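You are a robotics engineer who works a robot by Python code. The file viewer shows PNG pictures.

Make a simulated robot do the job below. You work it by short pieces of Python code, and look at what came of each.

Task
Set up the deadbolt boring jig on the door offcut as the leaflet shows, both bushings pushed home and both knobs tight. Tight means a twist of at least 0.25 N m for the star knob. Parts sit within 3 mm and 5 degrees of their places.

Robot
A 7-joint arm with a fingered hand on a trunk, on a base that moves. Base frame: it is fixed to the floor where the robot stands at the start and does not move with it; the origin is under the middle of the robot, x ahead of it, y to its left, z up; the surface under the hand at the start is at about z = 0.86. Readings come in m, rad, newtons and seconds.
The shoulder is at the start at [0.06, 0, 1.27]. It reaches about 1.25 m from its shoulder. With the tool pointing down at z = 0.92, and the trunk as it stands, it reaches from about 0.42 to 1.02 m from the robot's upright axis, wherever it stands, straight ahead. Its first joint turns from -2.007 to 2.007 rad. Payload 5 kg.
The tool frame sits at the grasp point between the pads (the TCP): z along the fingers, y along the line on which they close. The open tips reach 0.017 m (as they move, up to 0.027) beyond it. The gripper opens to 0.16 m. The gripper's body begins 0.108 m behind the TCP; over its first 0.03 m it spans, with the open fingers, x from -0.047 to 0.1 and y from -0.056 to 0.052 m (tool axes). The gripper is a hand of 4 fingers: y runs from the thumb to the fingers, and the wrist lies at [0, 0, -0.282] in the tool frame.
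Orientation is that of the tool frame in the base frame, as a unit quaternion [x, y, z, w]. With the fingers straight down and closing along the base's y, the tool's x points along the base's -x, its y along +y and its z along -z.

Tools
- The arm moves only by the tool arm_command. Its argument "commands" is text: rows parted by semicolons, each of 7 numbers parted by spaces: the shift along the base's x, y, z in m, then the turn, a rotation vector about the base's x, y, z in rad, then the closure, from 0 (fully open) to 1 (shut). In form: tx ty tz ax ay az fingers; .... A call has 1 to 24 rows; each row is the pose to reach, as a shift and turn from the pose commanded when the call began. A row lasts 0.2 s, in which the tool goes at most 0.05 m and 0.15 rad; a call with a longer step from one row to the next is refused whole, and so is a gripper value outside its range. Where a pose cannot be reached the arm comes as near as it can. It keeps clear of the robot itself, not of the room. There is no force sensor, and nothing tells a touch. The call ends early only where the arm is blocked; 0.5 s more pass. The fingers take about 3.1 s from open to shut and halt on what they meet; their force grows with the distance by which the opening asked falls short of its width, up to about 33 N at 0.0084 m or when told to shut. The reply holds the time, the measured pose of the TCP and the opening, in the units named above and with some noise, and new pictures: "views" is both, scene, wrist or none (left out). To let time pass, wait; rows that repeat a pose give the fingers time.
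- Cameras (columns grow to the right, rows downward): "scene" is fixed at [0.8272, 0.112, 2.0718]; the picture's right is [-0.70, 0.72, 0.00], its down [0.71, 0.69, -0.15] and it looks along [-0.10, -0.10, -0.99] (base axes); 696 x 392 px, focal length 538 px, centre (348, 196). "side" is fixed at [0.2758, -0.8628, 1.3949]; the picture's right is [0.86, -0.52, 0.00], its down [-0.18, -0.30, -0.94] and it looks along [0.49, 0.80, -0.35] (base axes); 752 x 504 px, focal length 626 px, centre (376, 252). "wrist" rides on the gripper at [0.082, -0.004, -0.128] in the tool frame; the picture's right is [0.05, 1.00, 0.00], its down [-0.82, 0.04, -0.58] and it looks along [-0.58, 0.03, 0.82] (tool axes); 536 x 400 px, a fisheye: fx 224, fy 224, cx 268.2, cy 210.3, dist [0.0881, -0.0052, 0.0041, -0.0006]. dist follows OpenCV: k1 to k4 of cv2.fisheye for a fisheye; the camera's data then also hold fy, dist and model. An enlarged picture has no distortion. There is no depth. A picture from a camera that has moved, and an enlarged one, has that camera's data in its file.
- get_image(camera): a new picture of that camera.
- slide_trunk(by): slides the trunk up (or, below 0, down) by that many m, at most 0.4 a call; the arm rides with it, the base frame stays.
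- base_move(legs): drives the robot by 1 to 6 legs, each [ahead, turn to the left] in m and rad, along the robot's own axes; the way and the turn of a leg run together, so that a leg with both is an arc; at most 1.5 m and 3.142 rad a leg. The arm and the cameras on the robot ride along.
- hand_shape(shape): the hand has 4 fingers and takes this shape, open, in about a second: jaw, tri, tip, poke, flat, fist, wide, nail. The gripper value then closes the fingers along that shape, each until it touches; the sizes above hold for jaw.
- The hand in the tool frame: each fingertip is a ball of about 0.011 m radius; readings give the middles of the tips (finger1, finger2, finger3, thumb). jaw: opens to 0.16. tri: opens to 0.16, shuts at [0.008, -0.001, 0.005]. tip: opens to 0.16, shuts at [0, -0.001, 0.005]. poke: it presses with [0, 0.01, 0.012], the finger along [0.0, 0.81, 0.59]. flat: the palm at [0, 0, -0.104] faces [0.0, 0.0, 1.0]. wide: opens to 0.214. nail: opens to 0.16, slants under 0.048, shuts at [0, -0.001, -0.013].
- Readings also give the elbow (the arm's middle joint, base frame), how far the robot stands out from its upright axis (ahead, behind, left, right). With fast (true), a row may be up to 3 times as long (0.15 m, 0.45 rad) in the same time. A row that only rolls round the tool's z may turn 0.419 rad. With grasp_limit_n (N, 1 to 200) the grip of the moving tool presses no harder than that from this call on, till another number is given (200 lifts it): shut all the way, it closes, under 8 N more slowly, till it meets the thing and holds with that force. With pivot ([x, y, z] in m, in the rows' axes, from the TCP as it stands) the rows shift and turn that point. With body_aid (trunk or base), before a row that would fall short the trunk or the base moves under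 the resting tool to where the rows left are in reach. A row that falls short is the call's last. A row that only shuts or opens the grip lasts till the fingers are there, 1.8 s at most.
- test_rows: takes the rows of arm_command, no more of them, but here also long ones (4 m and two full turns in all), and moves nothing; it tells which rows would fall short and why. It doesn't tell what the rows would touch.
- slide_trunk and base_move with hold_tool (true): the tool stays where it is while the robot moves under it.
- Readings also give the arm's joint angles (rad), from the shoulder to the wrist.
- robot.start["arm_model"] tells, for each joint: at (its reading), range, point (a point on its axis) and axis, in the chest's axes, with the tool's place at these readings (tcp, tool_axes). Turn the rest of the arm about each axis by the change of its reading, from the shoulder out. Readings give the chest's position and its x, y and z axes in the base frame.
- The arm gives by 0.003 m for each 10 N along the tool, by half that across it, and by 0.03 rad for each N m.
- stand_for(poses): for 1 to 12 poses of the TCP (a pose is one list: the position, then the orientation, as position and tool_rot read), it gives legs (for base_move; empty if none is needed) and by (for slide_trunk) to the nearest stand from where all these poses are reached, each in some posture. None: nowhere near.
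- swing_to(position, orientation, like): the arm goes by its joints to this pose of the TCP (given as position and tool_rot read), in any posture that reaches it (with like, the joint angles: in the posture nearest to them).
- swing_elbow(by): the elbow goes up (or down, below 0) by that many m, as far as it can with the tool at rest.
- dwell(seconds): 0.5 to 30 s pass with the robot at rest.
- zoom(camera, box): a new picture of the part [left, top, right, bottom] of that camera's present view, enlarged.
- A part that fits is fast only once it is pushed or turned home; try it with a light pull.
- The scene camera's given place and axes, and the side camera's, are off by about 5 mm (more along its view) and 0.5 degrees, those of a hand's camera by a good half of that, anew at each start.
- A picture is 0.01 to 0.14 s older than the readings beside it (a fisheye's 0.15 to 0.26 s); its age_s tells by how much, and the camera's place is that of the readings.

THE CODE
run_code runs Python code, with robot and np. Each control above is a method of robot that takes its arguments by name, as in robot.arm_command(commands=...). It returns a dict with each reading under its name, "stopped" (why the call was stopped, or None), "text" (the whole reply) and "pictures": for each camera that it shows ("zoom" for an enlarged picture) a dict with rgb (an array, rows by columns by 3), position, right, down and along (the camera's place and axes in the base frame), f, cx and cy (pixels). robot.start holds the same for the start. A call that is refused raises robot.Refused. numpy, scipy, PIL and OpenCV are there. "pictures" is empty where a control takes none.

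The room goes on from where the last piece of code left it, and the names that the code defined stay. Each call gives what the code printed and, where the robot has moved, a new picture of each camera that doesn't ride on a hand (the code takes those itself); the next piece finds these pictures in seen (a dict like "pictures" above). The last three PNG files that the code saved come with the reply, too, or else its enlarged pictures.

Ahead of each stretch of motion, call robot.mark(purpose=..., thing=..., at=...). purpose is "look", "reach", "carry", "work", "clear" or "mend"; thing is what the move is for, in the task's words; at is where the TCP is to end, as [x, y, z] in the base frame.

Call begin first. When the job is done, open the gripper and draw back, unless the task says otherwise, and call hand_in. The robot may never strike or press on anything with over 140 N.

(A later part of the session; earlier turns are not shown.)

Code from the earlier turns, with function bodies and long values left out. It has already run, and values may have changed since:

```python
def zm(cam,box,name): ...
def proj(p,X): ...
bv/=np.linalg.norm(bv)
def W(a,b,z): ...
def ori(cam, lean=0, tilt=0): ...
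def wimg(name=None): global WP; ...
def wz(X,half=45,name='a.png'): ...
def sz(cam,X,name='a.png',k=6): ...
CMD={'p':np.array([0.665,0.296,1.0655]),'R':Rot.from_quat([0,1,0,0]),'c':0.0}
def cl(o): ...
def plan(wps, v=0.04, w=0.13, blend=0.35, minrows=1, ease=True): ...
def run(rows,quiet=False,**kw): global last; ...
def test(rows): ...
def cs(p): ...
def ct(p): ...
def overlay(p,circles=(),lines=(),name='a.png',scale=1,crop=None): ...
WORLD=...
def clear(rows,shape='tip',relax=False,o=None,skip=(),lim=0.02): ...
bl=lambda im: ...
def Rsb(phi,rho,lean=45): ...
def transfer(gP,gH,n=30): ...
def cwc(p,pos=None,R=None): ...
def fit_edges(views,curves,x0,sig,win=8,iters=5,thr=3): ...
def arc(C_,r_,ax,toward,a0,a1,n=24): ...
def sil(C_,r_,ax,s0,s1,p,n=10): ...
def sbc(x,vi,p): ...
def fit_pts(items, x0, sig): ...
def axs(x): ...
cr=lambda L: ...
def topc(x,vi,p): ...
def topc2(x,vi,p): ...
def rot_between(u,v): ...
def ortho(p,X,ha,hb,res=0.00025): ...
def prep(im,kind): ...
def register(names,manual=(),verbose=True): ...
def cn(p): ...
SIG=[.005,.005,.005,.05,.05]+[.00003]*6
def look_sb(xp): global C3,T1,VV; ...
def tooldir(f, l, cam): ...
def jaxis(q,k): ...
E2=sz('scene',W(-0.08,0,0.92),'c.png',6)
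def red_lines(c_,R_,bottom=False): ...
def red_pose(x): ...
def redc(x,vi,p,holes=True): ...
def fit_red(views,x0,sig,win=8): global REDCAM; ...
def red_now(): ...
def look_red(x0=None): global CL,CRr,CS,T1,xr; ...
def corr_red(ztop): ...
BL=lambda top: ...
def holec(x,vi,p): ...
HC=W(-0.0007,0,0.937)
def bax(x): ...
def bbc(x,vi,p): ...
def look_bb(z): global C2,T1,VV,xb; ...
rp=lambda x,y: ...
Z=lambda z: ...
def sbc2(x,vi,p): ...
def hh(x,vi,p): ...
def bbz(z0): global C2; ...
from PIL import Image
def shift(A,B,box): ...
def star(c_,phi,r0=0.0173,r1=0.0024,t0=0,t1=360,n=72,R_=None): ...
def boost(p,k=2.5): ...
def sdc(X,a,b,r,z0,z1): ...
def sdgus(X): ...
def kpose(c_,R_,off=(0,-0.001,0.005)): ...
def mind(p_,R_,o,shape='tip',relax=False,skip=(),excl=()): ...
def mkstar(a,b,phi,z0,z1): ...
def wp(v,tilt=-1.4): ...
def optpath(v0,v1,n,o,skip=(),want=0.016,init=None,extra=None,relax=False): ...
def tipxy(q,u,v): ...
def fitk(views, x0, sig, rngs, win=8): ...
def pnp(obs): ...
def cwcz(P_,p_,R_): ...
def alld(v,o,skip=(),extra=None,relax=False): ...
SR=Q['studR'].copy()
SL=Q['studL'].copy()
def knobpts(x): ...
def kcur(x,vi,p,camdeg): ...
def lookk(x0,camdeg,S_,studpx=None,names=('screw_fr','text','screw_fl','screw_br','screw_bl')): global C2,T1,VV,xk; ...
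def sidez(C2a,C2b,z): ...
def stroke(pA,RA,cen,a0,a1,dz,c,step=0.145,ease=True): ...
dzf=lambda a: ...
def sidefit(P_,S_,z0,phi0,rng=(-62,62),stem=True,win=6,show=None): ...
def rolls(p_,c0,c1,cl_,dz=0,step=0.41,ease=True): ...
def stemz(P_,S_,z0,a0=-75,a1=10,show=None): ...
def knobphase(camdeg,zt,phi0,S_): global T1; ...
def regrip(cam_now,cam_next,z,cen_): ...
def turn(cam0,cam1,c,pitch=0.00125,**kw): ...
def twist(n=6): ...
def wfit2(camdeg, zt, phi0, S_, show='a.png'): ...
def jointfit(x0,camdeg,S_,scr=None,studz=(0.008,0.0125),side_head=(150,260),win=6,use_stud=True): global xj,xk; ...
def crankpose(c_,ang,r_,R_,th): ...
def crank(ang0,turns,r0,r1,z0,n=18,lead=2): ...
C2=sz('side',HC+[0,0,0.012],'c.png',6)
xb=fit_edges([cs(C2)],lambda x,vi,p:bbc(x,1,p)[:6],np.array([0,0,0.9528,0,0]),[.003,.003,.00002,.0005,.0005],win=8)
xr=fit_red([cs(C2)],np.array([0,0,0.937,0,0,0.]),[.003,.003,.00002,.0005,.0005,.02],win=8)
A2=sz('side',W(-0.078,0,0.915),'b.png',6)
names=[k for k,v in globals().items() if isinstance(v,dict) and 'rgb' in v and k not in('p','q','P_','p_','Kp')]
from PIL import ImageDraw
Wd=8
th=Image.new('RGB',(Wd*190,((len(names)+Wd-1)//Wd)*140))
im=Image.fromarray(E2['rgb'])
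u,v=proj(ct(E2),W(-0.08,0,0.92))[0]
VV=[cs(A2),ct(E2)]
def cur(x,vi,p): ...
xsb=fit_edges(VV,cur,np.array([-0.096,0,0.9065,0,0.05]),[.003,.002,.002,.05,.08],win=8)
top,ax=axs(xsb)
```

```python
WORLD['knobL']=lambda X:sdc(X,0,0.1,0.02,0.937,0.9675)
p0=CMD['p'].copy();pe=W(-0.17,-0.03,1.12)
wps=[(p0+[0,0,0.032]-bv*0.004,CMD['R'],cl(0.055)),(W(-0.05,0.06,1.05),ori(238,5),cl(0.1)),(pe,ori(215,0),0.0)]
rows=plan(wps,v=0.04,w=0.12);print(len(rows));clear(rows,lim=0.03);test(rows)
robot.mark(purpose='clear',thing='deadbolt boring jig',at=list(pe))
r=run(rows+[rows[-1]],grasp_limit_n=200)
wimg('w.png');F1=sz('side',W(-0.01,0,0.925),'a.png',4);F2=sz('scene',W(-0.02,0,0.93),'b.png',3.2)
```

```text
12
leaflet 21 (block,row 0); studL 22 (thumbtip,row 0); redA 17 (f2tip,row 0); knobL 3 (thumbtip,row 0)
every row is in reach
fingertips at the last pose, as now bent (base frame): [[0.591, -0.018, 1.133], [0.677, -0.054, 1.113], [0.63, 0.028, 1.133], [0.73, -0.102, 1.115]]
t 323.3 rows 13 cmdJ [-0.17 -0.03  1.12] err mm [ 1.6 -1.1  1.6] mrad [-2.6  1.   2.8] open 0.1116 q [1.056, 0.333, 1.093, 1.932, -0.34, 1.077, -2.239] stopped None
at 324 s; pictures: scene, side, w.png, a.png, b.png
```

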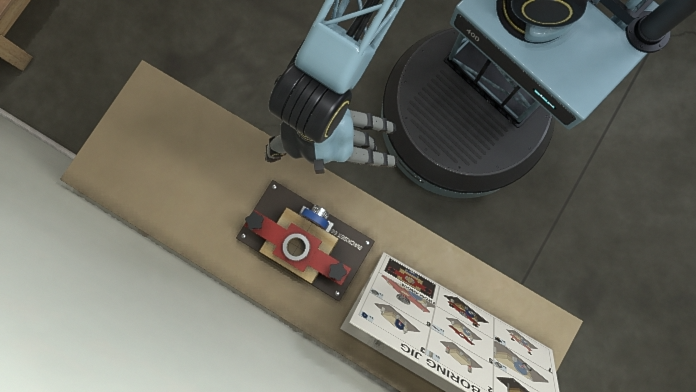

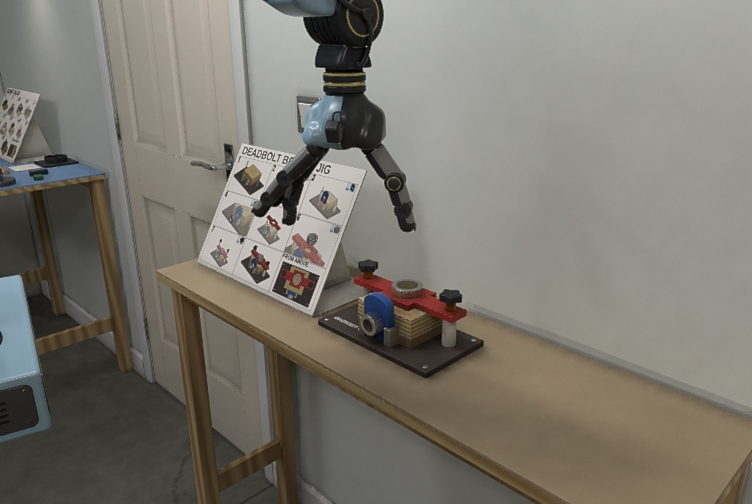

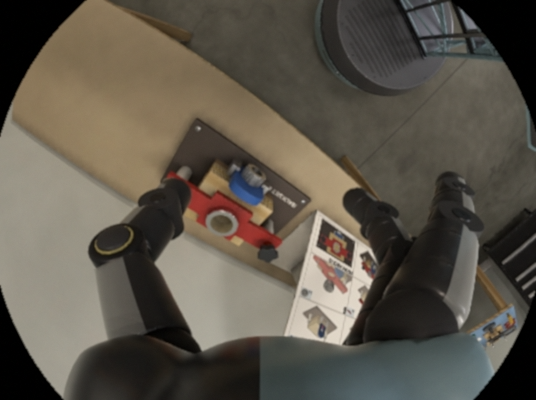

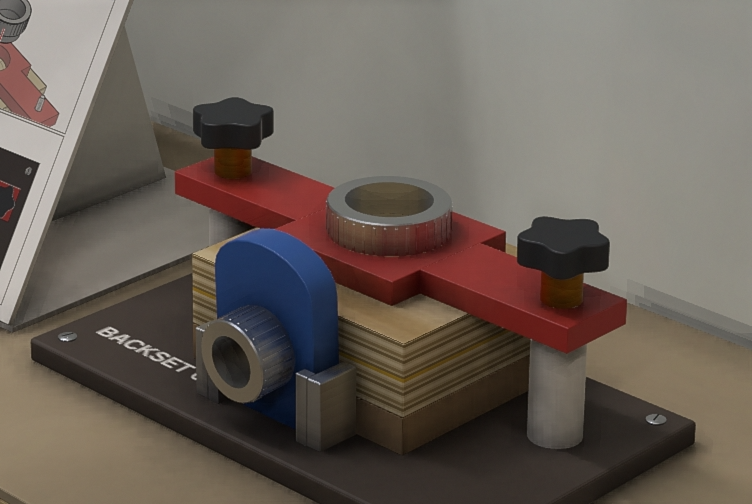

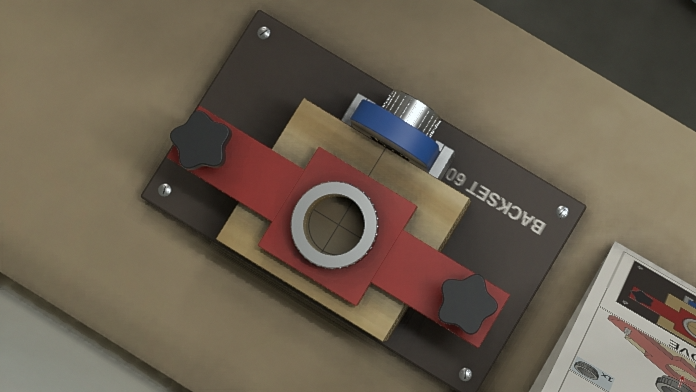

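```python
C2=sz('side',SR+[0,0,0.02],'c.png',6);sidefit(C2,SR,0.9672,np.radians(-1441.2),rng=(-50,50))
C2=sz('side',SL+[0,0,0.022],'c.png',6);sidefit(C2,SL,0.9674,np.radians(113.8),rng=(-40,40))
bbz(0.953)
zm('side',[205,235,330,318],'a.png');wimg('w.png')
```

```text
n 60 med 0.2495496533952375
top z 0.9673 phi -1440.4 lat -0.01 mm
n 60 med 0.24667750919816836
top z 0.9674 phi 113.6 lat 0.07 mm
n 55 med 0.2772037741894775
n 87 med 0.2625144171054796
cmd z 1.1200  bushing top 0.9529  offset 167.1 mm  plate top 0.9374 [ 0.     -0.0011  0.0041  0.0165] [-0.0031  0.0167 -0.0068]
at 324 s; pictures: c.png, a.png, w.png
```

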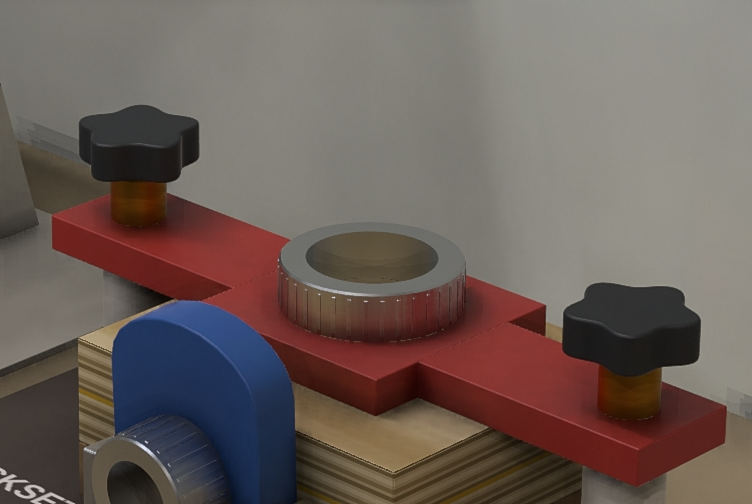

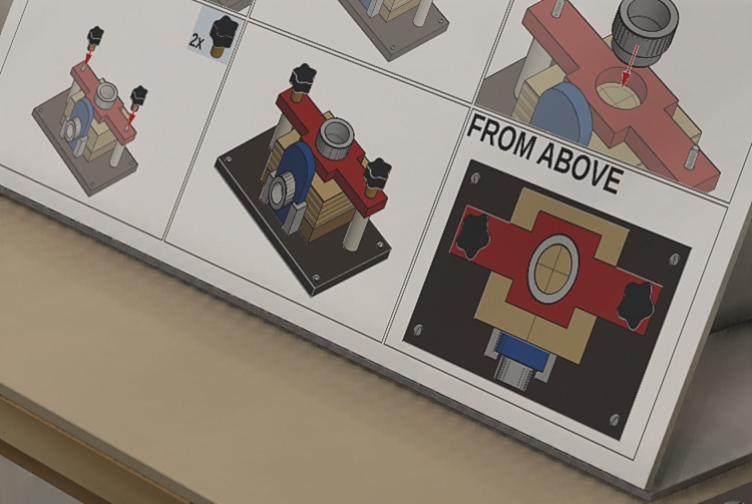

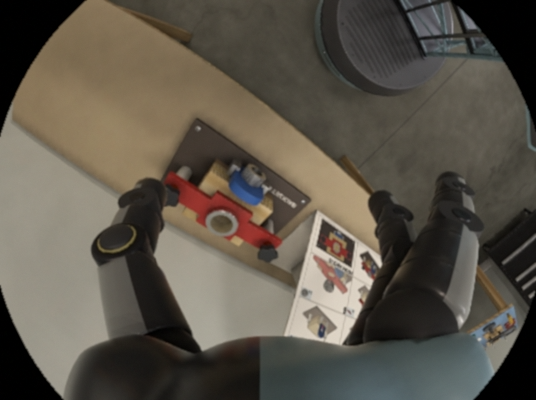

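Request:
hand_in()

```text
Handed in.
```

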